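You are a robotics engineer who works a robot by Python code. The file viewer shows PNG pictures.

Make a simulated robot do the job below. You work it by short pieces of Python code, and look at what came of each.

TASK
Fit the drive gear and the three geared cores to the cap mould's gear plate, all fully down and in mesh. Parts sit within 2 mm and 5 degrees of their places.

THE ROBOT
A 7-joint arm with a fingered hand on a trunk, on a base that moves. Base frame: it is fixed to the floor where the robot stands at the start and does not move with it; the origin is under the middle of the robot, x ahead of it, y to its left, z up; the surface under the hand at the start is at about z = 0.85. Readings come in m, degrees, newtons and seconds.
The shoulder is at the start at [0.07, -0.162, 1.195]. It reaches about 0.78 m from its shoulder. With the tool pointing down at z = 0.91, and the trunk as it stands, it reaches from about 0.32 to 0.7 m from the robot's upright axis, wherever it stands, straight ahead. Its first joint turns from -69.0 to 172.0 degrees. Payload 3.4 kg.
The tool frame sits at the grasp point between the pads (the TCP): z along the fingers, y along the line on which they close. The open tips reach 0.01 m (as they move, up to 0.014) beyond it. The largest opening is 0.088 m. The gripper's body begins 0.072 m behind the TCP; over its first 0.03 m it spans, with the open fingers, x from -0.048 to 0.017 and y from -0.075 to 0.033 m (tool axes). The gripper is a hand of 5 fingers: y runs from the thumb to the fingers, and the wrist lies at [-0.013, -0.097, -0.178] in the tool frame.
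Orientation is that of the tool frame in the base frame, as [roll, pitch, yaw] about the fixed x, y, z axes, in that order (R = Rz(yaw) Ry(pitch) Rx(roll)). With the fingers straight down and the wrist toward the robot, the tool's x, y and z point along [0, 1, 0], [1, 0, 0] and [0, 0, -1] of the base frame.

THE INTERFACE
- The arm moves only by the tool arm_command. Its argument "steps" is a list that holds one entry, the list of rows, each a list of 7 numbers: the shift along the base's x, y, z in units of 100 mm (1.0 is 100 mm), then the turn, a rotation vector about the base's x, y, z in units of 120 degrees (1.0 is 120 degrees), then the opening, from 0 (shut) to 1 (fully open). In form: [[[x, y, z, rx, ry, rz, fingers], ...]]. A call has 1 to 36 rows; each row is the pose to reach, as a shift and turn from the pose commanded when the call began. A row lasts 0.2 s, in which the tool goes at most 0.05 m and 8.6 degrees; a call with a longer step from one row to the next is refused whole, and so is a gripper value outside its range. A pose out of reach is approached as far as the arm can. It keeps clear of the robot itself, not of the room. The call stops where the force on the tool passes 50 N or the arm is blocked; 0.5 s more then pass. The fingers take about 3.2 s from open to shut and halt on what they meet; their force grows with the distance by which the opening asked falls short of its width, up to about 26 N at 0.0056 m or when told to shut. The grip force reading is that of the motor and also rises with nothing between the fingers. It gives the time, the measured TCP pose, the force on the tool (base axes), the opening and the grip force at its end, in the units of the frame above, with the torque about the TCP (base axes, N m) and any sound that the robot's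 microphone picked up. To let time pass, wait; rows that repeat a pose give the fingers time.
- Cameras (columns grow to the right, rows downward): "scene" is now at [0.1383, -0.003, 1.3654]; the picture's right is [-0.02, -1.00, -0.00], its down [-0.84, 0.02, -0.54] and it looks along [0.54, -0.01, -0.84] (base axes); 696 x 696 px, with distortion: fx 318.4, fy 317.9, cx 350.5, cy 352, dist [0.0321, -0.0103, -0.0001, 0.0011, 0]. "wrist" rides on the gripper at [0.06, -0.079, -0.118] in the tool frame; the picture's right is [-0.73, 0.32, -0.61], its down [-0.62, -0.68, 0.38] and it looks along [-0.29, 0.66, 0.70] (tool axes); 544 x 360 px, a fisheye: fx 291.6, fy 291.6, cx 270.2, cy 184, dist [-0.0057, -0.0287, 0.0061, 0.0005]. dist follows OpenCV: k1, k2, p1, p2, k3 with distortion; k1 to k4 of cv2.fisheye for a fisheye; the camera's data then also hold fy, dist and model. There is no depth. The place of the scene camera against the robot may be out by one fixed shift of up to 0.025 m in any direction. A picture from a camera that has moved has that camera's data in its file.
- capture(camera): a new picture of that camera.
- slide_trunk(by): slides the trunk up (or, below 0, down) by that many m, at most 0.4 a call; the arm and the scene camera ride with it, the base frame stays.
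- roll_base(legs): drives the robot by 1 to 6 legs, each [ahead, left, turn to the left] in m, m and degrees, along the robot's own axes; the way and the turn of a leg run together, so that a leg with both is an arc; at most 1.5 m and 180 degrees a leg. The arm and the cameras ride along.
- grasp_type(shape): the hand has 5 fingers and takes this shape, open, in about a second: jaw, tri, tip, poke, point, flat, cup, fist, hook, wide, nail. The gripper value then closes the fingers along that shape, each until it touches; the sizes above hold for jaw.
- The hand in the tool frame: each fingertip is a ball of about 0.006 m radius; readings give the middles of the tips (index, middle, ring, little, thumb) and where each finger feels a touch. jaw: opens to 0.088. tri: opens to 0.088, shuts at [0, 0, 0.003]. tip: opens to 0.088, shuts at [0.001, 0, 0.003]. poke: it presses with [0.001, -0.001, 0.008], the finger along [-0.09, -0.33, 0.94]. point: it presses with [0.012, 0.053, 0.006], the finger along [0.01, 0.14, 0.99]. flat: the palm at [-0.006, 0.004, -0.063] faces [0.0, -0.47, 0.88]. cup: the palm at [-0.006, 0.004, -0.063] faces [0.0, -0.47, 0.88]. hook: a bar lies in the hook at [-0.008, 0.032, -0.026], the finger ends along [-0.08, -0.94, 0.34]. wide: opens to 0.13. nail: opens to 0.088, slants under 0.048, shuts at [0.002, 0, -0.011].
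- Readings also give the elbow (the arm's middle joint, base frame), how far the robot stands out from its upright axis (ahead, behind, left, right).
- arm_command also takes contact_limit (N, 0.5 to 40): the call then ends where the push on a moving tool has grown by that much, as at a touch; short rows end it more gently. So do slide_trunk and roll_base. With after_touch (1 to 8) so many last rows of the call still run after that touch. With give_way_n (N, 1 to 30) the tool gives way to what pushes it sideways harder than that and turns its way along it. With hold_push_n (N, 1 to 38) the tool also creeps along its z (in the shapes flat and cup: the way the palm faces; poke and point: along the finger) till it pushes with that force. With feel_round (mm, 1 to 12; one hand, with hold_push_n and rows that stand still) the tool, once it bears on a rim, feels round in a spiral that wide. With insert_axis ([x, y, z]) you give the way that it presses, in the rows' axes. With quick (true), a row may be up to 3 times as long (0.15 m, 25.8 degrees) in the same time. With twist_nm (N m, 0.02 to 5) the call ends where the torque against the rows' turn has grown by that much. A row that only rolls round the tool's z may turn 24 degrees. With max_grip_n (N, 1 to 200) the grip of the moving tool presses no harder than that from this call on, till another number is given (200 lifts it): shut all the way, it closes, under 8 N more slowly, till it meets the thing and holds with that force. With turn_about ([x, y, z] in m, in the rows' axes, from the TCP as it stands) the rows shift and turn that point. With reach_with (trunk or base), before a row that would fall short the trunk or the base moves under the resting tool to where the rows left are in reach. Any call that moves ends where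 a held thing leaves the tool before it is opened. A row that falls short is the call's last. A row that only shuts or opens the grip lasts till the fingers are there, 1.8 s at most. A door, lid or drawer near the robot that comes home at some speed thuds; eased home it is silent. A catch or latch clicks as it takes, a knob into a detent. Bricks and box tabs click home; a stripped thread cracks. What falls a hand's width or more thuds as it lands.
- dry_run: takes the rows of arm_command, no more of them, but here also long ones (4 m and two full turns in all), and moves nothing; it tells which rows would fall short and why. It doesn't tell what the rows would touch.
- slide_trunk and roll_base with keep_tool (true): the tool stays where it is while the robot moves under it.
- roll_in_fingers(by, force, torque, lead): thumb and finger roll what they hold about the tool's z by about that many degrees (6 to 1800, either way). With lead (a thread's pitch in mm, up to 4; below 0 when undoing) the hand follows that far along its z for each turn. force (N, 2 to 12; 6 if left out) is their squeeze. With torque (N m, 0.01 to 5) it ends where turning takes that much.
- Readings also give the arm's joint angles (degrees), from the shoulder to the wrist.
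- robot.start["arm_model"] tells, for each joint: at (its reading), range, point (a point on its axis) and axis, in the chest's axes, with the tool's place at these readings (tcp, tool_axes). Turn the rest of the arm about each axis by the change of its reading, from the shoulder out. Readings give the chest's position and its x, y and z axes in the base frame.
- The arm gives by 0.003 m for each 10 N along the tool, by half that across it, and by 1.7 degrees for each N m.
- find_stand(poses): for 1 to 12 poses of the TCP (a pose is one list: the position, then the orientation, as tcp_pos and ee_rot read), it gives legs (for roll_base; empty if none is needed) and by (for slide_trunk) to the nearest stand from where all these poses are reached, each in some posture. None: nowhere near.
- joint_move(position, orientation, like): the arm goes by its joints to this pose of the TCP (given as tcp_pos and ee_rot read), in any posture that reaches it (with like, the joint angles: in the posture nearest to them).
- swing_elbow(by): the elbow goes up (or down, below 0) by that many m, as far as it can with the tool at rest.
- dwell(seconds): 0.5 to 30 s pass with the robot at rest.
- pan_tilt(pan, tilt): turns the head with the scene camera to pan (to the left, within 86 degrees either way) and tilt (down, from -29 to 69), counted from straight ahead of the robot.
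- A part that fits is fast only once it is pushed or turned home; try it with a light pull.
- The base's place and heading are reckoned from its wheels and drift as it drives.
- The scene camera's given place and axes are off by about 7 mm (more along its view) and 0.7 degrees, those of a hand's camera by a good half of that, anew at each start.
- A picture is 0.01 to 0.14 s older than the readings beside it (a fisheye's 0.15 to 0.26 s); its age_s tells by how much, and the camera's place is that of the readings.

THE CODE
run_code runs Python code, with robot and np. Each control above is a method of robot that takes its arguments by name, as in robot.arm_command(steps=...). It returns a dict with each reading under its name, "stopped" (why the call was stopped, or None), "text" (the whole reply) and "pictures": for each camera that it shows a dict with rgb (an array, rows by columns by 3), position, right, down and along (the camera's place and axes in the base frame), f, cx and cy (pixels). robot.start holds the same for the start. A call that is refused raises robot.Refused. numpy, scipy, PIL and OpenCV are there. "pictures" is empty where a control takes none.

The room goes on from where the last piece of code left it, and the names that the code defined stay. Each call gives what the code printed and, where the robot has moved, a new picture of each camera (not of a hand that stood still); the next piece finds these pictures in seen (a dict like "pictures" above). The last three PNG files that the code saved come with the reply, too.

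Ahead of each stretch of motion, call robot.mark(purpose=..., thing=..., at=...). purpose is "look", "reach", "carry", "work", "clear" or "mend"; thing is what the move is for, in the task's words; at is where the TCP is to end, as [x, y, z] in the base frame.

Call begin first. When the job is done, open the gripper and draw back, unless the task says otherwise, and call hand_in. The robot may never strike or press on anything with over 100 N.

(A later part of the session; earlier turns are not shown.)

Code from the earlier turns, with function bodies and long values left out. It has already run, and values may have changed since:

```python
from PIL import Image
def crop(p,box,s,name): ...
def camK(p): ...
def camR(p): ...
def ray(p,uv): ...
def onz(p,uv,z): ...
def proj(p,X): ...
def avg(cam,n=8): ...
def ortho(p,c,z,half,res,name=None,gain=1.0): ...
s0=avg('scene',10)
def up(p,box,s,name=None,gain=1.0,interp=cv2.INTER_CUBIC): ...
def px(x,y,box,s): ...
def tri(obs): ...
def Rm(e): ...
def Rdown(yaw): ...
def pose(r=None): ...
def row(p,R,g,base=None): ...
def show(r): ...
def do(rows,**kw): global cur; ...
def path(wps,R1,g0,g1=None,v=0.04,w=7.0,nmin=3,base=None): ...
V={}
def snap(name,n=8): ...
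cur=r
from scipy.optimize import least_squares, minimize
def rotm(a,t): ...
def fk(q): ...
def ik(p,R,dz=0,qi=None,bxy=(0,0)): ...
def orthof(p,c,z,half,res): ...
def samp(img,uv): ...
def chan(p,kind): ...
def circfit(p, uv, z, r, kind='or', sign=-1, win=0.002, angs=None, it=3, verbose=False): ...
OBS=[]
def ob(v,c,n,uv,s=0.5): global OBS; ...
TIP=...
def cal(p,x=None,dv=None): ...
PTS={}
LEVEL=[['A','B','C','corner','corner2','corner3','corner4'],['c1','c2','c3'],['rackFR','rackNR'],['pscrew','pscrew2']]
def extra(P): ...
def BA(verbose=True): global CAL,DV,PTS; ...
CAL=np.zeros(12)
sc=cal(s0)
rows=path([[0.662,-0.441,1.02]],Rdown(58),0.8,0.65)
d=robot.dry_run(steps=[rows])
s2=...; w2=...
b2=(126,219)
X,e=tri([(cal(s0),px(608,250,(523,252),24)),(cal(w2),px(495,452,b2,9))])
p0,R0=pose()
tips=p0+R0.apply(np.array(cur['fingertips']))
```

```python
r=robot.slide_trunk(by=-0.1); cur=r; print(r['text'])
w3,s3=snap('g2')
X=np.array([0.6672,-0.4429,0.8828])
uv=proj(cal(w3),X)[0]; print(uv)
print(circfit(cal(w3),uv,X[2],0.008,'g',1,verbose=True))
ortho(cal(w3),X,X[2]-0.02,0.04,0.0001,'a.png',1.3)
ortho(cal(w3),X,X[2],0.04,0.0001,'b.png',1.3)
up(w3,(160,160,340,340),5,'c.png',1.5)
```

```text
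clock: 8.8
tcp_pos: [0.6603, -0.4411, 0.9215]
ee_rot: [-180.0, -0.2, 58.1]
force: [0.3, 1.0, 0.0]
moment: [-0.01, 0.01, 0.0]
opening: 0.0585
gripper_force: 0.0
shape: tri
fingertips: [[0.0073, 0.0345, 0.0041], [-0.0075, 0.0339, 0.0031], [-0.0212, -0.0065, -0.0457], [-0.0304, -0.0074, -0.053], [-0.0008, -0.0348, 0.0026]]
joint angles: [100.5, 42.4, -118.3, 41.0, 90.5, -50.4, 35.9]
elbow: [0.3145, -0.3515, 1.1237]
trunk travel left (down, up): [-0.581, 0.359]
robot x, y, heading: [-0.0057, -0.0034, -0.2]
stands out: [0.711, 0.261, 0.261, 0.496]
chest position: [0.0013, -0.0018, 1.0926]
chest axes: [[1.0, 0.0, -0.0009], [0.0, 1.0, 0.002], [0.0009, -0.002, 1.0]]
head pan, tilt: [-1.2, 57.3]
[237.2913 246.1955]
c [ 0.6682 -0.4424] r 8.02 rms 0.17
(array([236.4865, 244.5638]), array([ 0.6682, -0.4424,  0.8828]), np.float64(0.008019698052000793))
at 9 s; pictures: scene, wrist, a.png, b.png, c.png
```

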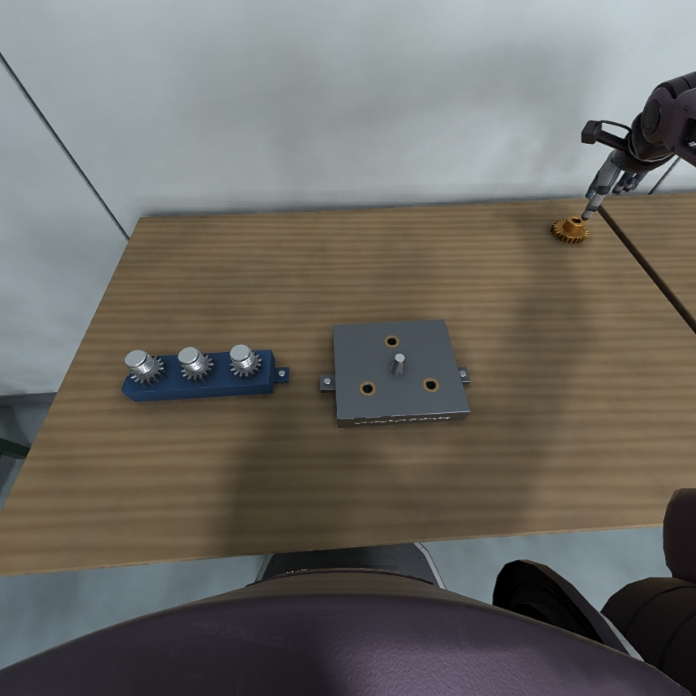

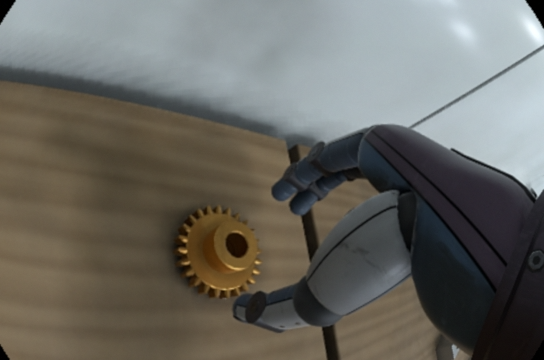

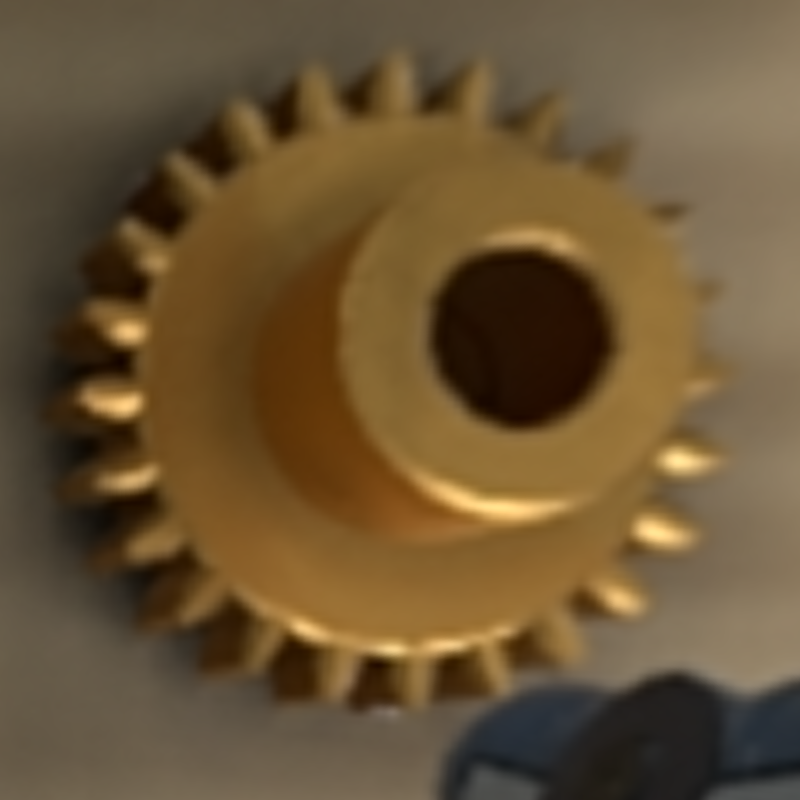

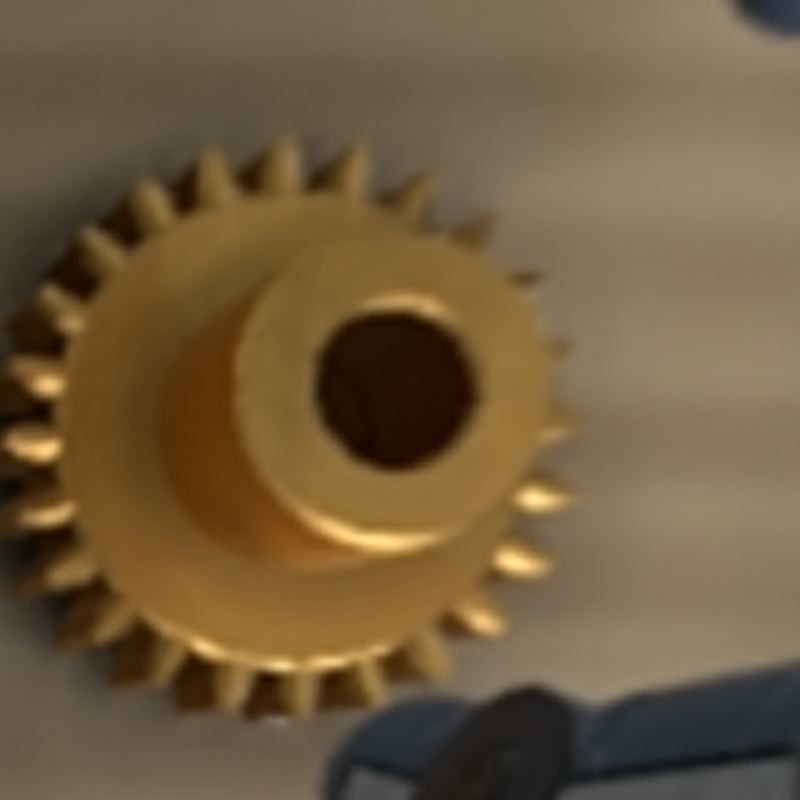

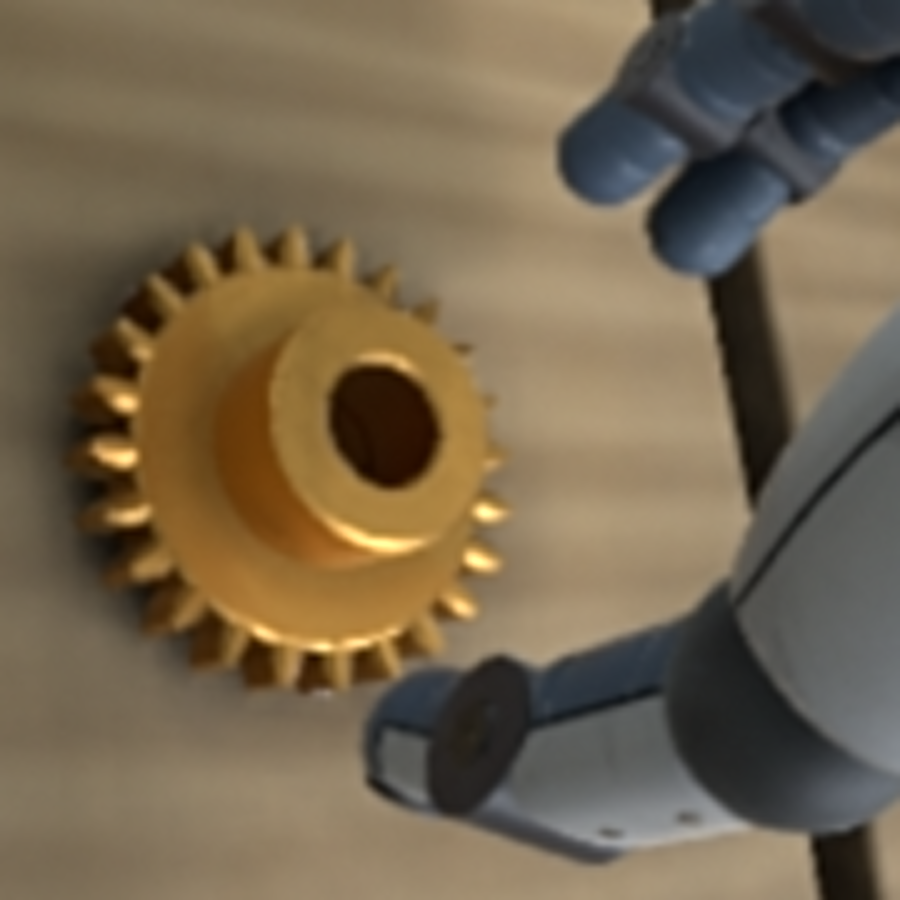

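```python
def autoplate(v,c,names='ABC'):
    p=cal(V[v][c])
    for n in names:
        ob(v,c,n,circfit(p,proj(p,PTS[n])[0],PTS[n][2],0.0107,verbose=True)[0],0.2 if c=='s' else 0.3)
def autocores(v,c,names=('c1','c2','c3')):
    p=cal(V[v][c])
    for n in names:
        ob(v,c,n,circfit(p,proj(p,PTS[n])[0],PTS[n][2],0.012,'g',win=0.0015,verbose=True)[0],0.4)
for v in ('g1','g2'): autoplate(v,'s')
autocores('g2','s')
ob('g1','w','hub',(180.5,268.7),0.3); ob('g2','w','hub',(236.4,244.6),0.3); ob('start','s','hub',px(608,250,(523,252),24),0.5)
TIP+=[('g2','w',0,px(607,158,(160,160),5),1.3),('g2','w',1,px(698,226,(160,160),5),1.3),('g1','s',0,px(241,330,(560,160),9),0.7),('g1','s',4,px(212,527,(560,160),9),0.8)]
OBS=[o for o in OBS if o[2]!='tab']
BA()
```

```text
c [ 0.3933 -0.0721] r 11.05 rms 0.08
c [ 0.3178 -0.0336] r 10.96 rms 0.13
c [ 0.3222 -0.1184] r 10.97 rms 0.14
c [ 0.394 -0.072] r 10.85 rms 0.2
c [ 0.3185 -0.0336] r 10.73 rms 0.09
c [ 0.3229 -0.1185] r 10.78 rms 0.08
c [0.3464 0.2593] r 12.39 rms 0.41
c [0.3498 0.1949] r 12.31 rms 0.37
c [0.3529 0.1307] r 12.05 rms 0.39
('g1', 's') {'A': (-0.0, 0.0), 'B': (-0.0, 0.0), 'C': (-0.0, -0.0)}
('g1', 'w') {'hub': (-0.1, -0.2)}
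('g2', 's') {'A': (-0.0, 0.0), 'B': (-0.0, 0.1), 'C': (-0.1, 0.0), 'c1': (-0.0, 0.0), 'c2': (-0.0, -0.1), 'c3': (0.3, -0.2)}
('g2', 'w') {'hub': (0.1, 0.1)}
('plate', 's') {'A': (-0.0, 0.0), 'B': (0.0, 0.0), 'C': (0.0, -0.0)}
('plate', 'w') {'A': (0.1, 0.0), 'B': (-0.1, -0.0), 'shaft': (0.1, -0.1), 'corner': (-0.3, 0.0), 'corner2': (-0.1, 0.2), 'pscrew2': (0.1, -0.1)}
('start', 's') {'corner': (-0.5, -0.6), 'pscrew': (-0.3, 0.2), 'rscrew': (-0.1, 0.0), 'rackFR': (-0.4, 0.3), 'rackNR': (-0.5, 0.3), 'A': (0.1, 0.0), 'B': (0.0, -0.0), 'C': (0.0, 0.0), 'shaft': (0.1, -0.0), 'corner2': (-0.0, -0.4), 'corner3': (-0.0, -0.0), 'corner4': (-0.0, 0.0), 'pscrew2': (-0.0, 0.1), 'c1': (0.0, -0.0), 'c2': (0.1, -0.1), 'c3': (0.1, 0.1), 'hub': (-0.4, 0.1)}
('start', 'w') {'corner': (0.8, 0.3), 'pscrew': (0.3, -0.0), 'rscrew': (0.1, -0.0), 'rackFR': (0.3, -0.0), 'rackNR': (0.4, -0.0), 'c2': (-0.3, 0.1), 'c3': (-0.4, -0.2)}
tip start w 0 [1.8 1.8]
tip start w 1 [-0.1  0.6]
tip start w 2 [-0.4  1.3]
tip plate w 0 [ 0.2 -0.5]
tip plate w 1 [-1.4 -0.7]
tip start s 4 [ 0.5 -1. ]
tip plate s 4 [-0.5 -1. ]
tip g2 w 0 [-1.2 -1.3]
tip g2 w 1 [-1.   0.2]
tip g1 s 0 [-0.1  0.2]
tip g1 s 4 [ 0.8 -1. ]
CAL [ 5.95  2.92 -8.96 -0.2  -0.33 -0.41 -3.5  -1.32  2.8   0.07  0.18  0.31] 
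sd [1.32 1.44 1.78 0.16 0.16 0.11 0.68 0.58 1.85 0.16 0.19 0.17] cost 17.767347415460307
A [ 0.3935 -0.0714  0.8856] [1.3 0.9 1.7]
B [ 0.3178 -0.0331  0.8856] [1.2 0.8 1.7]
C [ 0.3224 -0.1179  0.8856] [1.1 0.9 1.7]
c1 [0.3465 0.2614 0.923 ] [1.7 1.3 2.4]
c2 [0.3501 0.1966 0.923 ] [1.7 1.  2.4]
c3 [0.3535 0.1316 0.923 ] [1.6 0.9 2.4]
corner [0.4242 0.0151 0.8855] [1.5 0.9 1.7]
corner2 [ 0.4337 -0.1538  0.8855] [1.4 1.1 1.7]
corner3 [ 0.2837 -0.1619  0.8856] [1.4 1.3 1.7]
corner4 [0.2755 0.0066 0.8856] [1.4 1.1 1.7]
hub [ 0.6683 -0.442   0.883 ] [0.9 1.3 1.8]
pscrew [0.3395 0.0234 0.8651] [1.6 1.1 3.1]
pscrew2 [ 0.35   -0.1714  0.8651] [1.6 1.7 3.1]
rackFR [0.3837 0.1047 0.8794] [1.8 1.  3.3]
rackNR [0.328  0.1007 0.8794] [1.6 1.  3.3]
rscrew [0.3561 0.0905 0.8595] [1.8 1.1 4.2]
shaft [ 0.3445 -0.0741  0.9196] [1.2 0.9 2.1]
at 9 s; pictures: none, as the robot has not moved
```

```python
def brief(r):
    print('\n'.join(l for l in r['text'].split('\n') if not l.startswith(('trunk travel','robot x','stands out','chest','head pan','elbow'))))
G=np.array([0.6683,-0.442,0.876])
rows=path([[G[0]-0.001,G[1],0.90],G],Rdown(58),0.65,0.6,v=0.015)
d=robot.dry_run(steps=[rows]); print(d['text'])
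if 'every row' in d['text']:
    r=do(rows); brief(r)
    w,s=snap('g3',5)
    print(circfit(cal(w),proj(cal(w),PTS['hub'])[0],0.883,0.008,'g',1,verbose=True))
    up(w,(180,150,370,340),5,'a.png',1.5)
```

```text
every row is in reach
fingertips at the last pose, as now bent (base frame): [[0.701, -0.454, 0.87], [0.694, -0.466, 0.871], [0.653, -0.457, 0.92], [0.647, -0.464, 0.926], [0.639, -0.423, 0.871]]
clock: 10.2
tcp_pos: [0.6694, -0.4408, 0.8731]
ee_rot: [179.9, 0.3, 58.1]
force: [-0.3, 0.1, -0.5]
moment: [-0.01, 0.0, 0.01]
opening: 0.0542
gripper_force: 0.1
shape: tri
fingertips: [[0.0073, 0.0323, 0.0038], [-0.0072, 0.032, 0.0033], [-0.0208, -0.0054, -0.0474], [-0.0304, -0.0074, -0.053], [0.0004, -0.0329, 0.0034]]
joint angles: [92.8, 38.9, -115.6, 33.4, 91.5, -46.1, 33.4]
joints allow a turn about the tool's z of: [20.0, -20.0]
c [ 0.6686 -0.44  ] r 7.86 rms 0.19
(array([285.519 , 237.6095]), array([ 0.6686, -0.44  ,  0.883 ]), np.float64(0.007862575496999803))
at 10 s; pictures: scene, wrist, a.png
```

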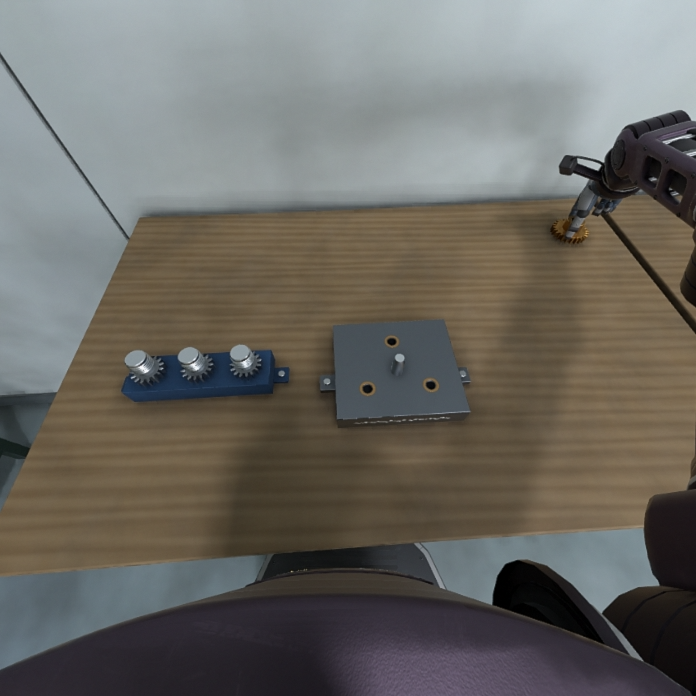

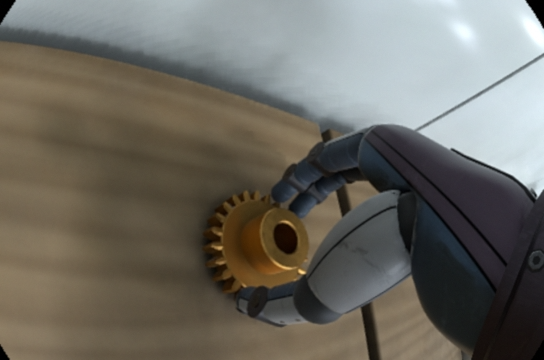

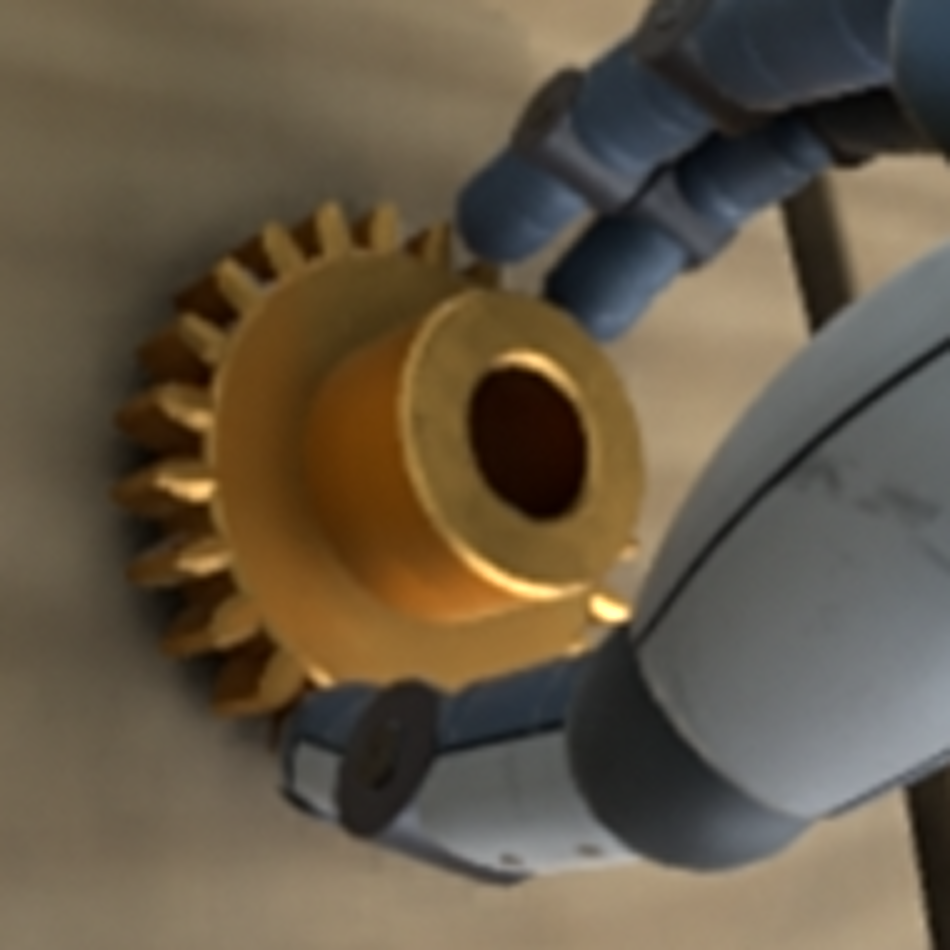

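```python
ob('g3','w','hub',(285.5,237.6),0.4)
Z=lambda g,n=1:[[0,0,0,0,0,0,g]]*n
r=do(Z(0.0,2)); brief(r)
w,s=snap('g4',5)
print(circfit(cal(w),proj(cal(w),PTS['hub'])[0],0.883,0.008,'g',1,verbose=True))
up(w,(180,150,370,340),5,'a.png',1.5)
for v in V:
    p0,R0=pose(V[v]['r']); w=V[v]['w']
    print(v,R0.inv().apply(w['position']-p0),(R0.inv().as_matrix()@camR(w)).T.ravel())
```

```text
clock: 12.5
tcp_pos: [0.6695, -0.4409, 0.8728]
ee_rot: [180.0, 0.2, 58.1]
force: [0.6, 0.3, -0.5]
mean force: [0.22, -0.11, -0.15]
moment: [0.03, -0.01, 0.03]
opening: 0.0237
gripper_force: 18.3
shape: tri
fingertips: [[0.0084, 0.0168, 0.0028], [-0.0071, 0.0181, 0.0019], [-0.0215, -0.0063, -0.052], [-0.0301, -0.0062, -0.0556], [0.0002, -0.0196, 0.002]]
touch: [[0.0063, 0.0139, 0.0035], [-0.0062, 0.0158, 0.0021], -, -, [0.0001, -0.0144, 0.0024]]
joint angles: [92.8, 38.9, -115.7, 33.4, 91.5, -46.1, 33.4]
joints allow a turn about the tool's z of: [20.0, -20.0]
c [ 0.6664 -0.4393] r 7.88 rms 0.12
(array([285.1829, 241.9308]), array([ 0.6664, -0.4393,  0.883 ]), np.float64(0.007880685391764954))
start [ 0.0611 -0.0792 -0.1162] [-0.726   0.3257 -0.6057 -0.6253 -0.6793  0.3842 -0.2863  0.6576  0.6968]
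plate [ 0.0603 -0.0795 -0.1166] [-0.7254  0.3251 -0.6067 -0.6252 -0.6798  0.3834 -0.2878  0.6574  0.6964]
g1 [ 0.0603 -0.0795 -0.1163] [-0.7239  0.3244 -0.6089 -0.6255 -0.6811  0.3806 -0.2913  0.6564  0.696 ]
g2 [ 0.0607 -0.0788 -0.1164] [-0.727   0.3244 -0.6051 -0.6228 -0.6827  0.3822 -0.2891  0.6548  0.6984]
g3 [ 0.0605 -0.0804 -0.118 ] [-0.7267  0.326  -0.6046 -0.624  -0.6814  0.3826 -0.2873  0.6553  0.6986]
g4 [ 0.0607 -0.0804 -0.1177] [-0.7258  0.3249 -0.6064 -0.6245 -0.681   0.3825 -0.2886  0.6562  0.6972]
at 13 s; pictures: scene, wrist, a.png
```

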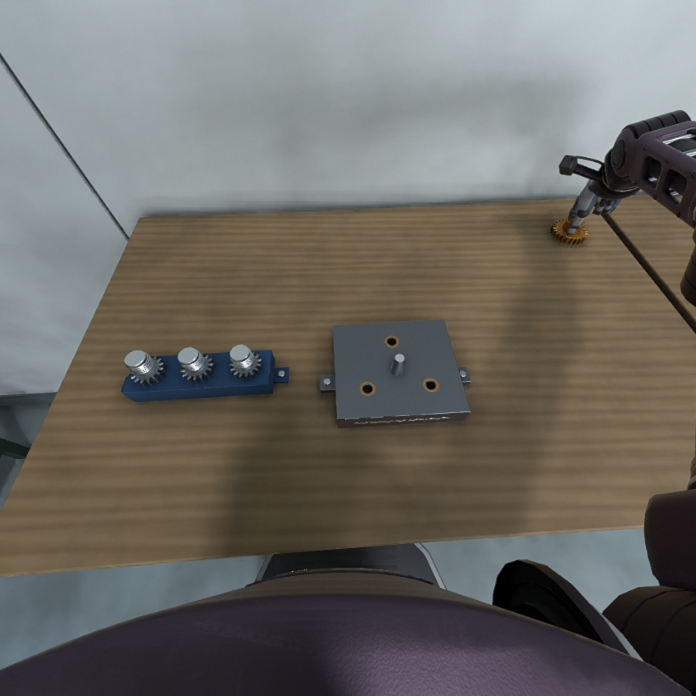

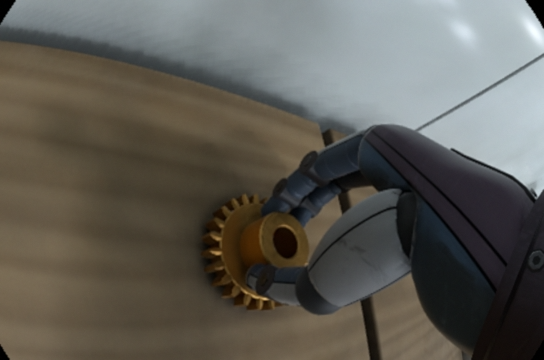

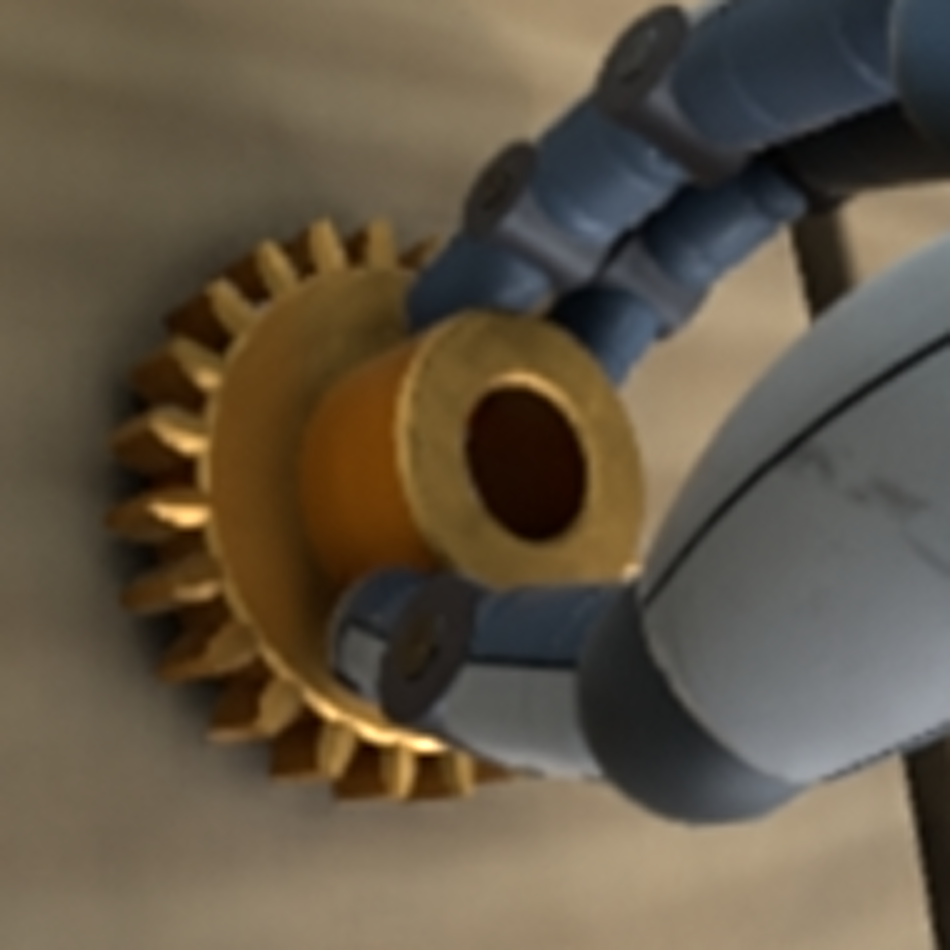

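```python
qn=np.array([80,45,-115,125,30,-55,70.])
for dz in (0.05,0.1,0.15):
  for n,yaws in (('shaft',(120,135)),('A',(120,140)),('B',(120,135)),('C',(120,135)),('c3',(120,135)),('c1',(120,140))):
    for yaw in yaws:
      o=[]
      for z in (0.91,0.975):
        q,e=ik([*PTS[n][:2],z],Rdown(yaw),dz,qn); o.append(f'{q.round(0)} {e:.1f}')
      print(dz,n,yaw,*o)
```

```text
0.05 shaft 120 [  66.   52. -106.  140.   17.  -66.   74.] 0.0 [ 112.   37. -143.  144.   22.  -52.  104.] 12.5
0.05 shaft 135 [  64.   56. -101.  137.   26.  -53.   53.] 0.0 [  92.   55. -119.  144.   34.  -52.   63.] 0.9
0.05 A 120 [  69.   50. -103.  131.   25.  -60.   69.] 0.0 [  85.   51. -108.  137.   36.  -62.   72.] 0.0
0.05 A 140 [  75.   52. -108.  126.   37.  -42.   44.] 0.0 [ 79.  56. -99. 132.  51. -50.  38.] 0.0
0.05 B 120 [  76.   38. -121.  143.   12.  -75.   93.] 0.0 [ 110.   23. -139.  144.   27.  -57.  114.] 23.7
0.05 B 135 [  64.   47. -106.  141.   19.  -63.   64.] 0.0 [ 108.   33. -138.  144.   23.  -47.   95.] 14.9
0.05 C 120 [ 52.  65. -95. 144.  16. -62.  64.] 0.0 [ 113.   54. -147.  144.   26.  -42.   85.] 27.7
0.05 C 135 [ 56.  68. -96. 141.  26. -48.  45.] 0.0 [ 112.   60. -145.  144.   32.  -35.   63.] 13.4
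0.05 c3 120 [  83.    2. -118.  117.   31.  -73.  104.] 0.0 [  99.   -0. -118.  123.   42.  -70.  110.] 0.0
0.05 c3 135 [  71.   11. -106.  117.   28.  -69.   75.] 0.0 [  86.   10. -107.  123.   39.  -68.   82.] 0.0
0.05 c1 120 [  76.  -19. -111.   91.   37.  -74.   94.] 0.0 [  93.  -20. -110.   96.   51.  -71.  100.] 0.0
0.05 c1 140 [  70.  -11. -104.   93.   35.  -64.   68.] 0.0 [  80.  -11. -100.   98.   44.  -68.   70.] 0.0
0.1 shaft 120 [  58.   50. -108.  132.    9.  -61.   75.] 0.0 [  71.   52. -109.  142.   19.  -67.   76.] 0.0
0.1 shaft 135 [ 51.  54. -95. 129.  20. -50.  49.] 0.0 [  66.   57. -101.  139.   29.  -55.   53.] 0.0
0.1 A 120 [  61.   48. -104.  124.   17.  -55.   70.] 0.0 [  71.   50. -103.  133.   27.  -61.   69.] 0.0
0.1 A 140 [  63.   50. -104.  119.   32.  -39.   42.] 0.0 [ 70.  54. -99. 128.  42. -46.  38.] 0.0
0.1 B 120 [  56.   42. -109.  135.    5.  -72.   80.] 0.0 [  90.   31. -133.  144.   13.  -72.  106.] 3.0
0.1 B 135 [  56.   46. -106.  133.   12.  -58.   62.] 0.0 [  68.   47. -107.  143.   21.  -64.   65.] 0.0
0.1 C 120 [  53.   61. -105.  136.    5.  -56.   71.] 0.0 [  93.   56. -139.  144.    9.  -54.   89.] 8.0
0.1 C 135 [  52.   64. -101.  133.   16.  -43.   50.] 0.0 [  64.   68. -101.  143.   28.  -49.   47.] 0.0
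0.1 c3 120 [  70.    5. -116.  111.   22.  -74.   96.] 0.0 [  85.    2. -117.  119.   33.  -74.  104.] 0.0
0.1 c3 135 [  66.   11. -111.  111.   22.  -63.   76.] 0.0 [  79.    9. -111.  119.   31.  -66.   82.] 0.0
0.1 c1 120 [  59.  -16. -105.   84.   23.  -75.   83.] 0.0 [  80.  -19. -111.   92.   40.  -73.   96.] 0.0
0.1 c1 140 [  57.  -10. -100.   86.   26.  -63.   59.] 0.0 [  73.  -12. -104.   94.   38.  -65.   70.] 0.0
0.15 shaft 120 [  52.   48. -108.  123.    2.  -56.   78.] 0.0 [  59.   51. -105.  135.   11.  -63.   73.] 0.0
0.15 shaft 135 [  51.   51. -103.  121.   11.  -43.   56.] 0.0 [  58.   55. -101.  132.   20.  -50.   53.] 0.0
0.15 A 120 [  52.   46. -100.  115.   11.  -51.   69.] 0.0 [  61.   49. -101.  126.   19.  -57.   68.] 0.0
0.15 A 140 [  56.   47. -103.  111.   26.  -34.   42.] 0.0 [  66.   51. -104.  121.   34.  -40.   42.] 0.0
0.15 B 120 [  46.   41. -105.  125.   -1.  -66.   77.] 0.0 [  60.   41. -111.  137.    7.  -74.   82.] 0.0
0.15 B 135 [  52.   43. -109.  124.    4.  -52.   66.] 0.0 [  58.   46. -105.  135.   14.  -60.   62.] 0.0
0.15 C 120 [  47.   57. -106.  127.   -2.  -51.   75.] 0.0 [  56.   62. -105.  138.    7.  -57.   71.] 0.0
0.15 C 135 [  49.   60. -105.  124.    7.  -37.   56.] 0.0 [ 52.  65. -98. 135.  19. -44.  48.] 0.0
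0.15 c3 120 [  61.    6. -115.  102.   15.  -70.   92.] 0.0 [  73.    4. -116.  113.   24.  -74.   98.] 0.0
0.15 c3 135 [  54.   12. -106.  103.   15.  -60.   68.] 0.0 [  70.   10. -112.  113.   24.  -64.   78.] 0.0
0.15 c1 120 [ 44. -14. -97.  75.  11. -71.  73.] 0.0 [  59.  -15. -103.   86.   24.  -78.   82.] 0.0
0.15 c1 140 [ 44. -10. -94.  77.  18. -59.  50.] 0.0 [  61.  -10. -102.   88.   29.  -64.   63.] 0.0
at 13 s; pictures: none, as the robot has not moved
```

```python
robot.mark(purpose='carry',thing='drive gear',at=[0.3445,-0.0741,0.908])
r=robot.slide_trunk(by=0.25); cur=r; print(r['text'])
w,s=snap('g5',5)
up(w,(180,150,370,340),5,'a.png',1.5)
rows=path([[0.42,-0.15,1.0],[0.3455,-0.0735,0.962]],Rdown(130),0.0,v=0.04)
d=robot.dry_run(steps=[rows]); print(len(rows),d['text'])
```

```text
clock: 15.9
tcp_pos: [0.6683, -0.4417, 1.0096]
ee_rot: [180.0, 0.3, 58.1]
force: [0.4, -0.1, -3.2]
moment: [0.02, 0.0, 0.02]
opening: 0.0208
gripper_force: 26.2
shape: tri
fingertips: [[0.0051, 0.0185, 0.004], [-0.009, 0.0174, 0.0021], [-0.0206, -0.0027, -0.0546], [-0.0308, -0.0052, -0.0591], [0.0, -0.018, 0.0022]]
touch: [[0.0038, 0.0153, 0.0038], [-0.0078, 0.0143, 0.002], -, -, [0.0, -0.015, 0.0017]]
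joint angles: [96.0, 39.1, -120.5, 35.0, 94.8, -46.3, 33.7]
elbow: [0.3276, -0.3349, 1.2272]
out of reach, approached as far as the arm can: row 1
trunk travel left (down, up): [-0.702, 0.238]
robot x, y, heading: [-0.0057, -0.0034, -0.2]
stands out: [0.71, 0.261, 0.261, 0.496]
chest position: [0.002, -0.0023, 1.2164]
chest axes: [[1.0, 0.0, -0.0018], [0.0, 1.0, 0.0025], [0.0018, -0.0025, 1.0]]
head pan, tilt: [-1.2, 57.3]
17 would fall short: row 15, 16, 17 (row 15: joint 4 at its end (1 is at the shoulder); short by 0.008 m and 1.0 degrees; the last pose is in reach with the trunk moved by 0.05 m; with reach_with the robot looks for a place from which the rows are in reach)
fingertips at the last pose, as now bent (base frame): [[0.356, -0.058, 0.959], [0.365, -0.068, 0.961], [0.356, -0.091, 1.018], [0.361, -0.1, 1.022], [0.331, -0.085, 0.961]]
at 16 s; pictures: scene, wrist, a.png
```

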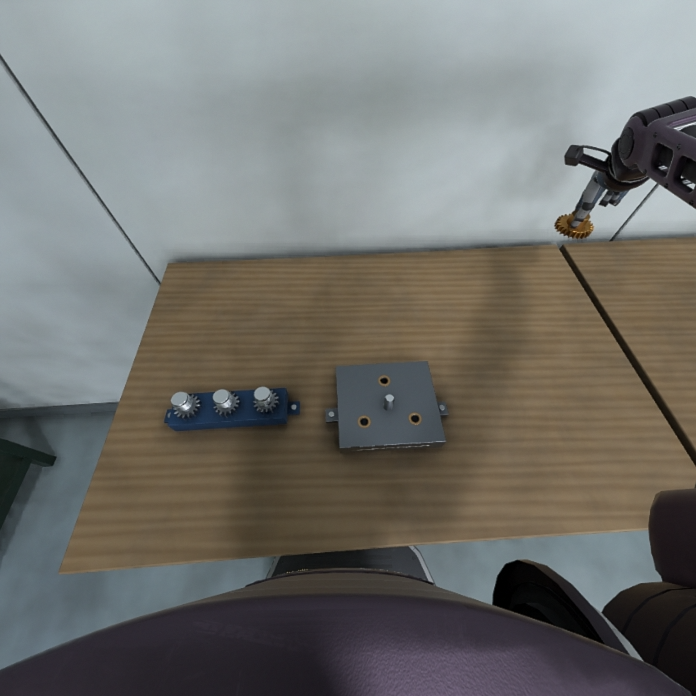

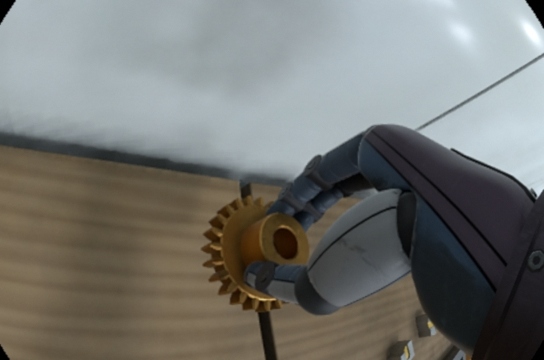

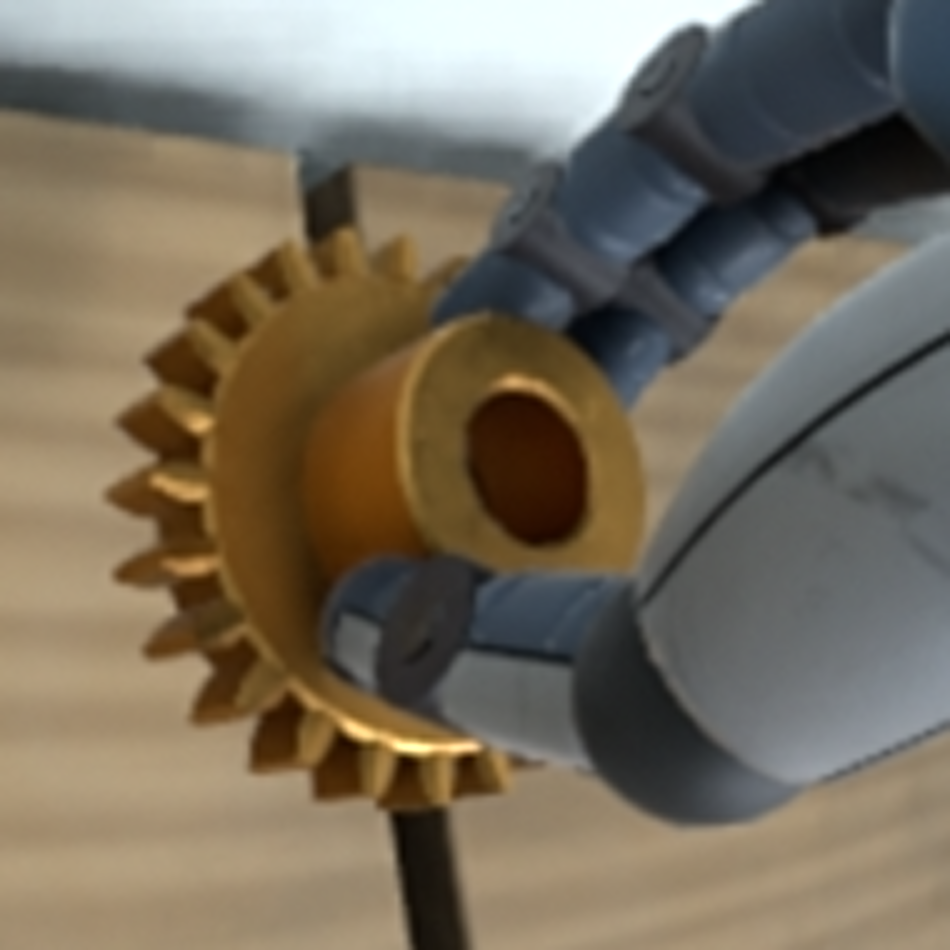

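```python
print(V['g5']['s']['position'],V['g5']['w']['position'],seen['scene']['position'],seen['wrist']['position'])
p=robot.capture(camera='scene')['pictures']['scene']; print(p['position'])
print(cur['stopped'])
for P_,yaw in (([0.3455,-0.0735,0.955],140),([0.3455,-0.0735,0.955],135),([0.40,-0.14,0.96],120)):
    rows=path([P_],Rdown(yaw),0.0,v=0.04)
    d=robot.dry_run(steps=[rows]); print(len(rows),d['text'])
```

```text
[ 0.1399 -0.0052  1.3861] [ 0.6325 -0.3476  1.1268] [ 0.1399 -0.0052  1.3861] [ 0.6325 -0.3476  1.1268]
[ 0.1399 -0.0052  1.3861]
None
17 every row is in reach
fingertips at the last pose, as now bent (base frame): [[0.353, -0.056, 0.952], [0.364, -0.065, 0.954], [0.359, -0.089, 1.011], [0.366, -0.097, 1.015], [0.334, -0.087, 0.954]]
17 would fall short: row 17 (row 17: joint 4 at its end (1 is at the shoulder); short by 0.013 m and 2.0 degrees; the last pose is in reach with the trunk moved by 0.05 m; with reach_with the robot looks for a place from which the rows are in reach)
fingertips at the last pose, as now bent (base frame): [[0.354, -0.057, 0.952], [0.364, -0.067, 0.954], [0.358, -0.09, 1.011], [0.364, -0.099, 1.015], [0.332, -0.086, 0.954]]
14 every row is in reach
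fingertips at the last pose, as now bent (base frame): [[0.413, -0.126, 0.957], [0.42, -0.138, 0.959], [0.408, -0.159, 1.016], [0.411, -0.169, 1.02], [0.384, -0.148, 0.959]]
at 16 s; pictures: scene, wrist
```

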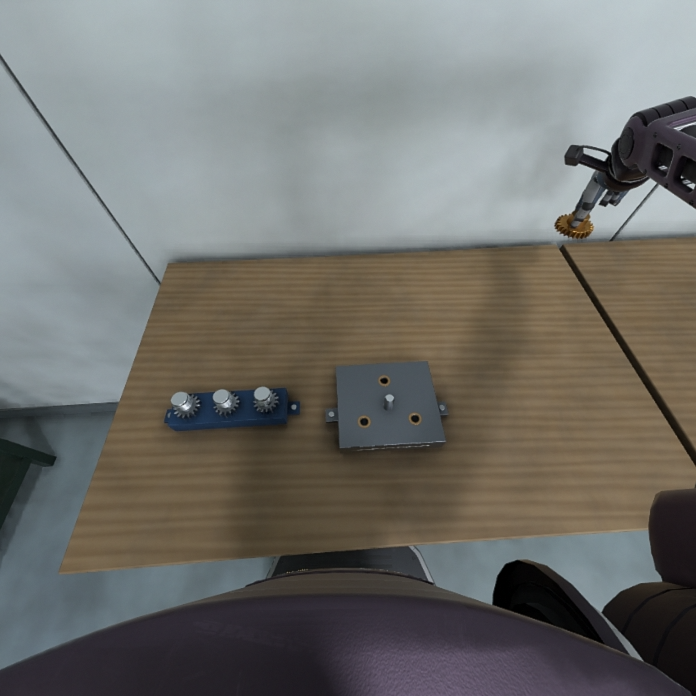

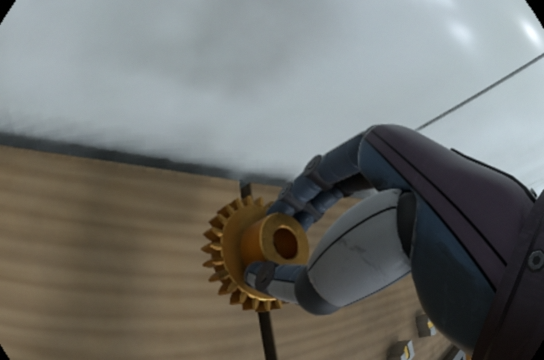

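```python
rows=path([[0.395,-0.125,0.968]],Rdown(125),0.0,v=0.04)
d=robot.dry_run(steps=[rows]); print(len(rows),d['text'])
if 'every row' in d['text']:
    r=do(rows); print(r['text'])
    w,s=snap('g6',6)
    if r['stopped'] is None and abs(r['tcp_pos'][2]-0.968)<0.02:
        r=robot.slide_trunk(by=0.11,keep_tool=True); cur=r; print(r['text'])
        w,s=snap('g7',6)
    up(w,(60,120,360,360),4,'a.png',1.4)
```

```text
15 every row is in reach
fingertips at the last pose, as now bent (base frame): [[0.407, -0.11, 0.965], [0.415, -0.122, 0.967], [0.404, -0.143, 1.024], [0.408, -0.153, 1.028], [0.38, -0.135, 0.967]]
clock: 17.0
tcp_pos: [0.6163, -0.3829, 1.0018]
ee_rot: [179.6, 0.3, 70.7]
force: [0.2, 0.4, -0.3]
moment: [0.0, 0.01, -0.01]
opening: 0.0002
gripper_force: 0.0
shape: tri
fingertips: [[0.0075, 0.0051, 0.0032], [-0.0075, 0.0089, 0.0056], [-0.0211, -0.0066, -0.0465], [-0.0312, -0.0069, -0.052], [0.0003, -0.005, 0.0025]]
joint angles: [105.0, 53.8, -123.5, 73.7, 75.3, -44.4, 50.4]
elbow: [0.2697, -0.4006, 1.2534]
joints allow a turn about the tool's z of: [80.0, -60.0]
trunk travel left (down, up): [-0.701, 0.239]
robot x, y, heading: [-0.0057, -0.0034, -0.2]
stands out: [0.655, 0.261, 0.261, 0.47]
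chest position: [0.0014, -0.0026, 1.2145]
chest axes: [[1.0, 0.0, -0.0006], [0.0, 1.0, 0.0021], [0.0006, -0.0021, 1.0]]
head pan, tilt: [-1.2, 57.3]
heard: thud
stopped in row 4: the held thing left the tool; the commanded pose is now the measured one
at 17 s; pictures: scene, wrist, a.png
```

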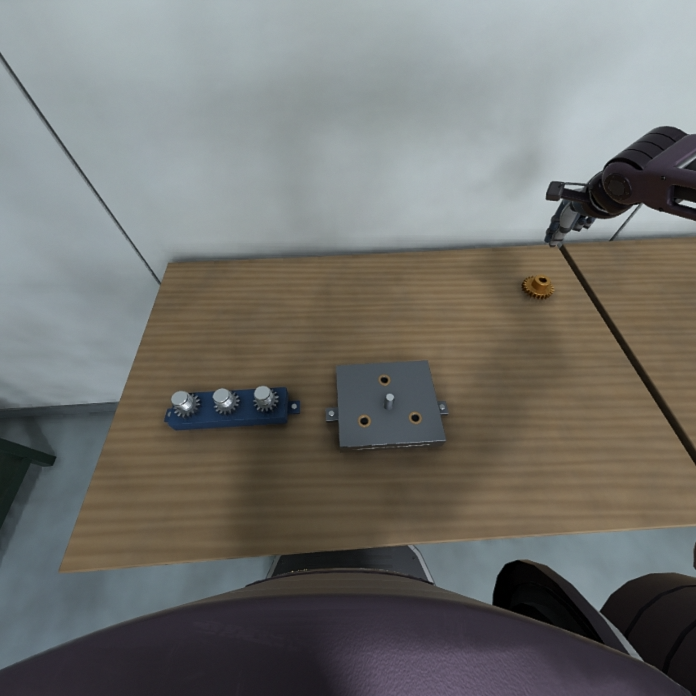

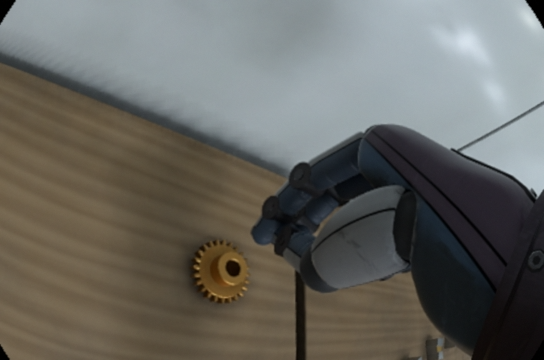

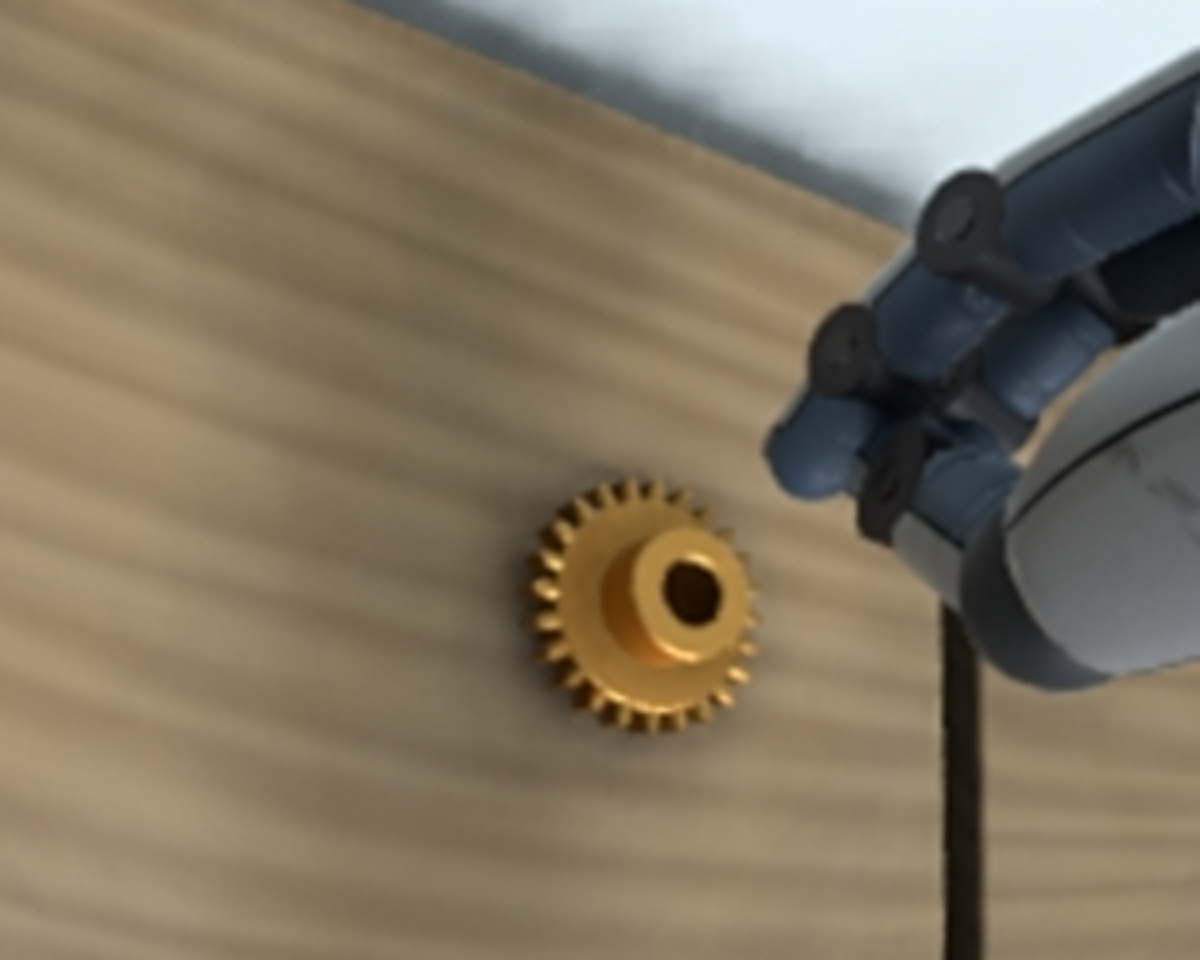

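```python
w,s=V['g6']['w'],V['g6']['s']
up(s,(518,270,558,304),24,'a.png',1.5)
uv,c,rad=circfit(cal(w),px(692,590,(60,120),4),0.8825,0.008,'g',1,verbose=True)
print(proj(cal(s),c))
ortho(cal(w),c,0.8625,0.04,0.0001,'b.png',1.3)
a=np.hstack([up(V[v]['w'],(190,140,370,330),3,None,1.5) for v in ('g3','g4','g5')]); Image.fromarray(a).save('c.png')
for yaw in (70,80):
    d=robot.dry_run(steps=[path([[c[0],c[1],0.875]],Rdown(yaw),0.6)]); print(d['text'])
    print(ik([c[0],c[1],0.875],Rdown(yaw),0.021,np.array(cur['joint angles'])))
```

```text
c [ 0.632  -0.4261] r 7.83 rms 0.24
[[540.3772 280.841 ]]
every row is in reach
fingertips at the last pose, as now bent (base frame): [[0.639, -0.42, 0.87], [0.637, -0.437, 0.87], [0.619, -0.444, 0.921], [0.614, -0.453, 0.926], [0.627, -0.424, 0.872]]
(array([ 74.494 ,  45.972 , -99.8258,  43.6505,  79.3151, -33.4185,  29.5068]), np.float64(0.0055702494521599815))
every row is in reach
fingertips at the last pose, as now bent (base frame): [[0.638, -0.419, 0.87], [0.639, -0.436, 0.87], [0.622, -0.446, 0.921], [0.619, -0.455, 0.926], [0.627, -0.425, 0.872]]
(array([ 72.9238,  45.7009, -96.4653,  39.1265,  94.0592, -32.0818,   4.8673]), np.float64(0.0037952528297043034))
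at 17 s; pictures: scene, wrist, a.png, b.png, c.png
```

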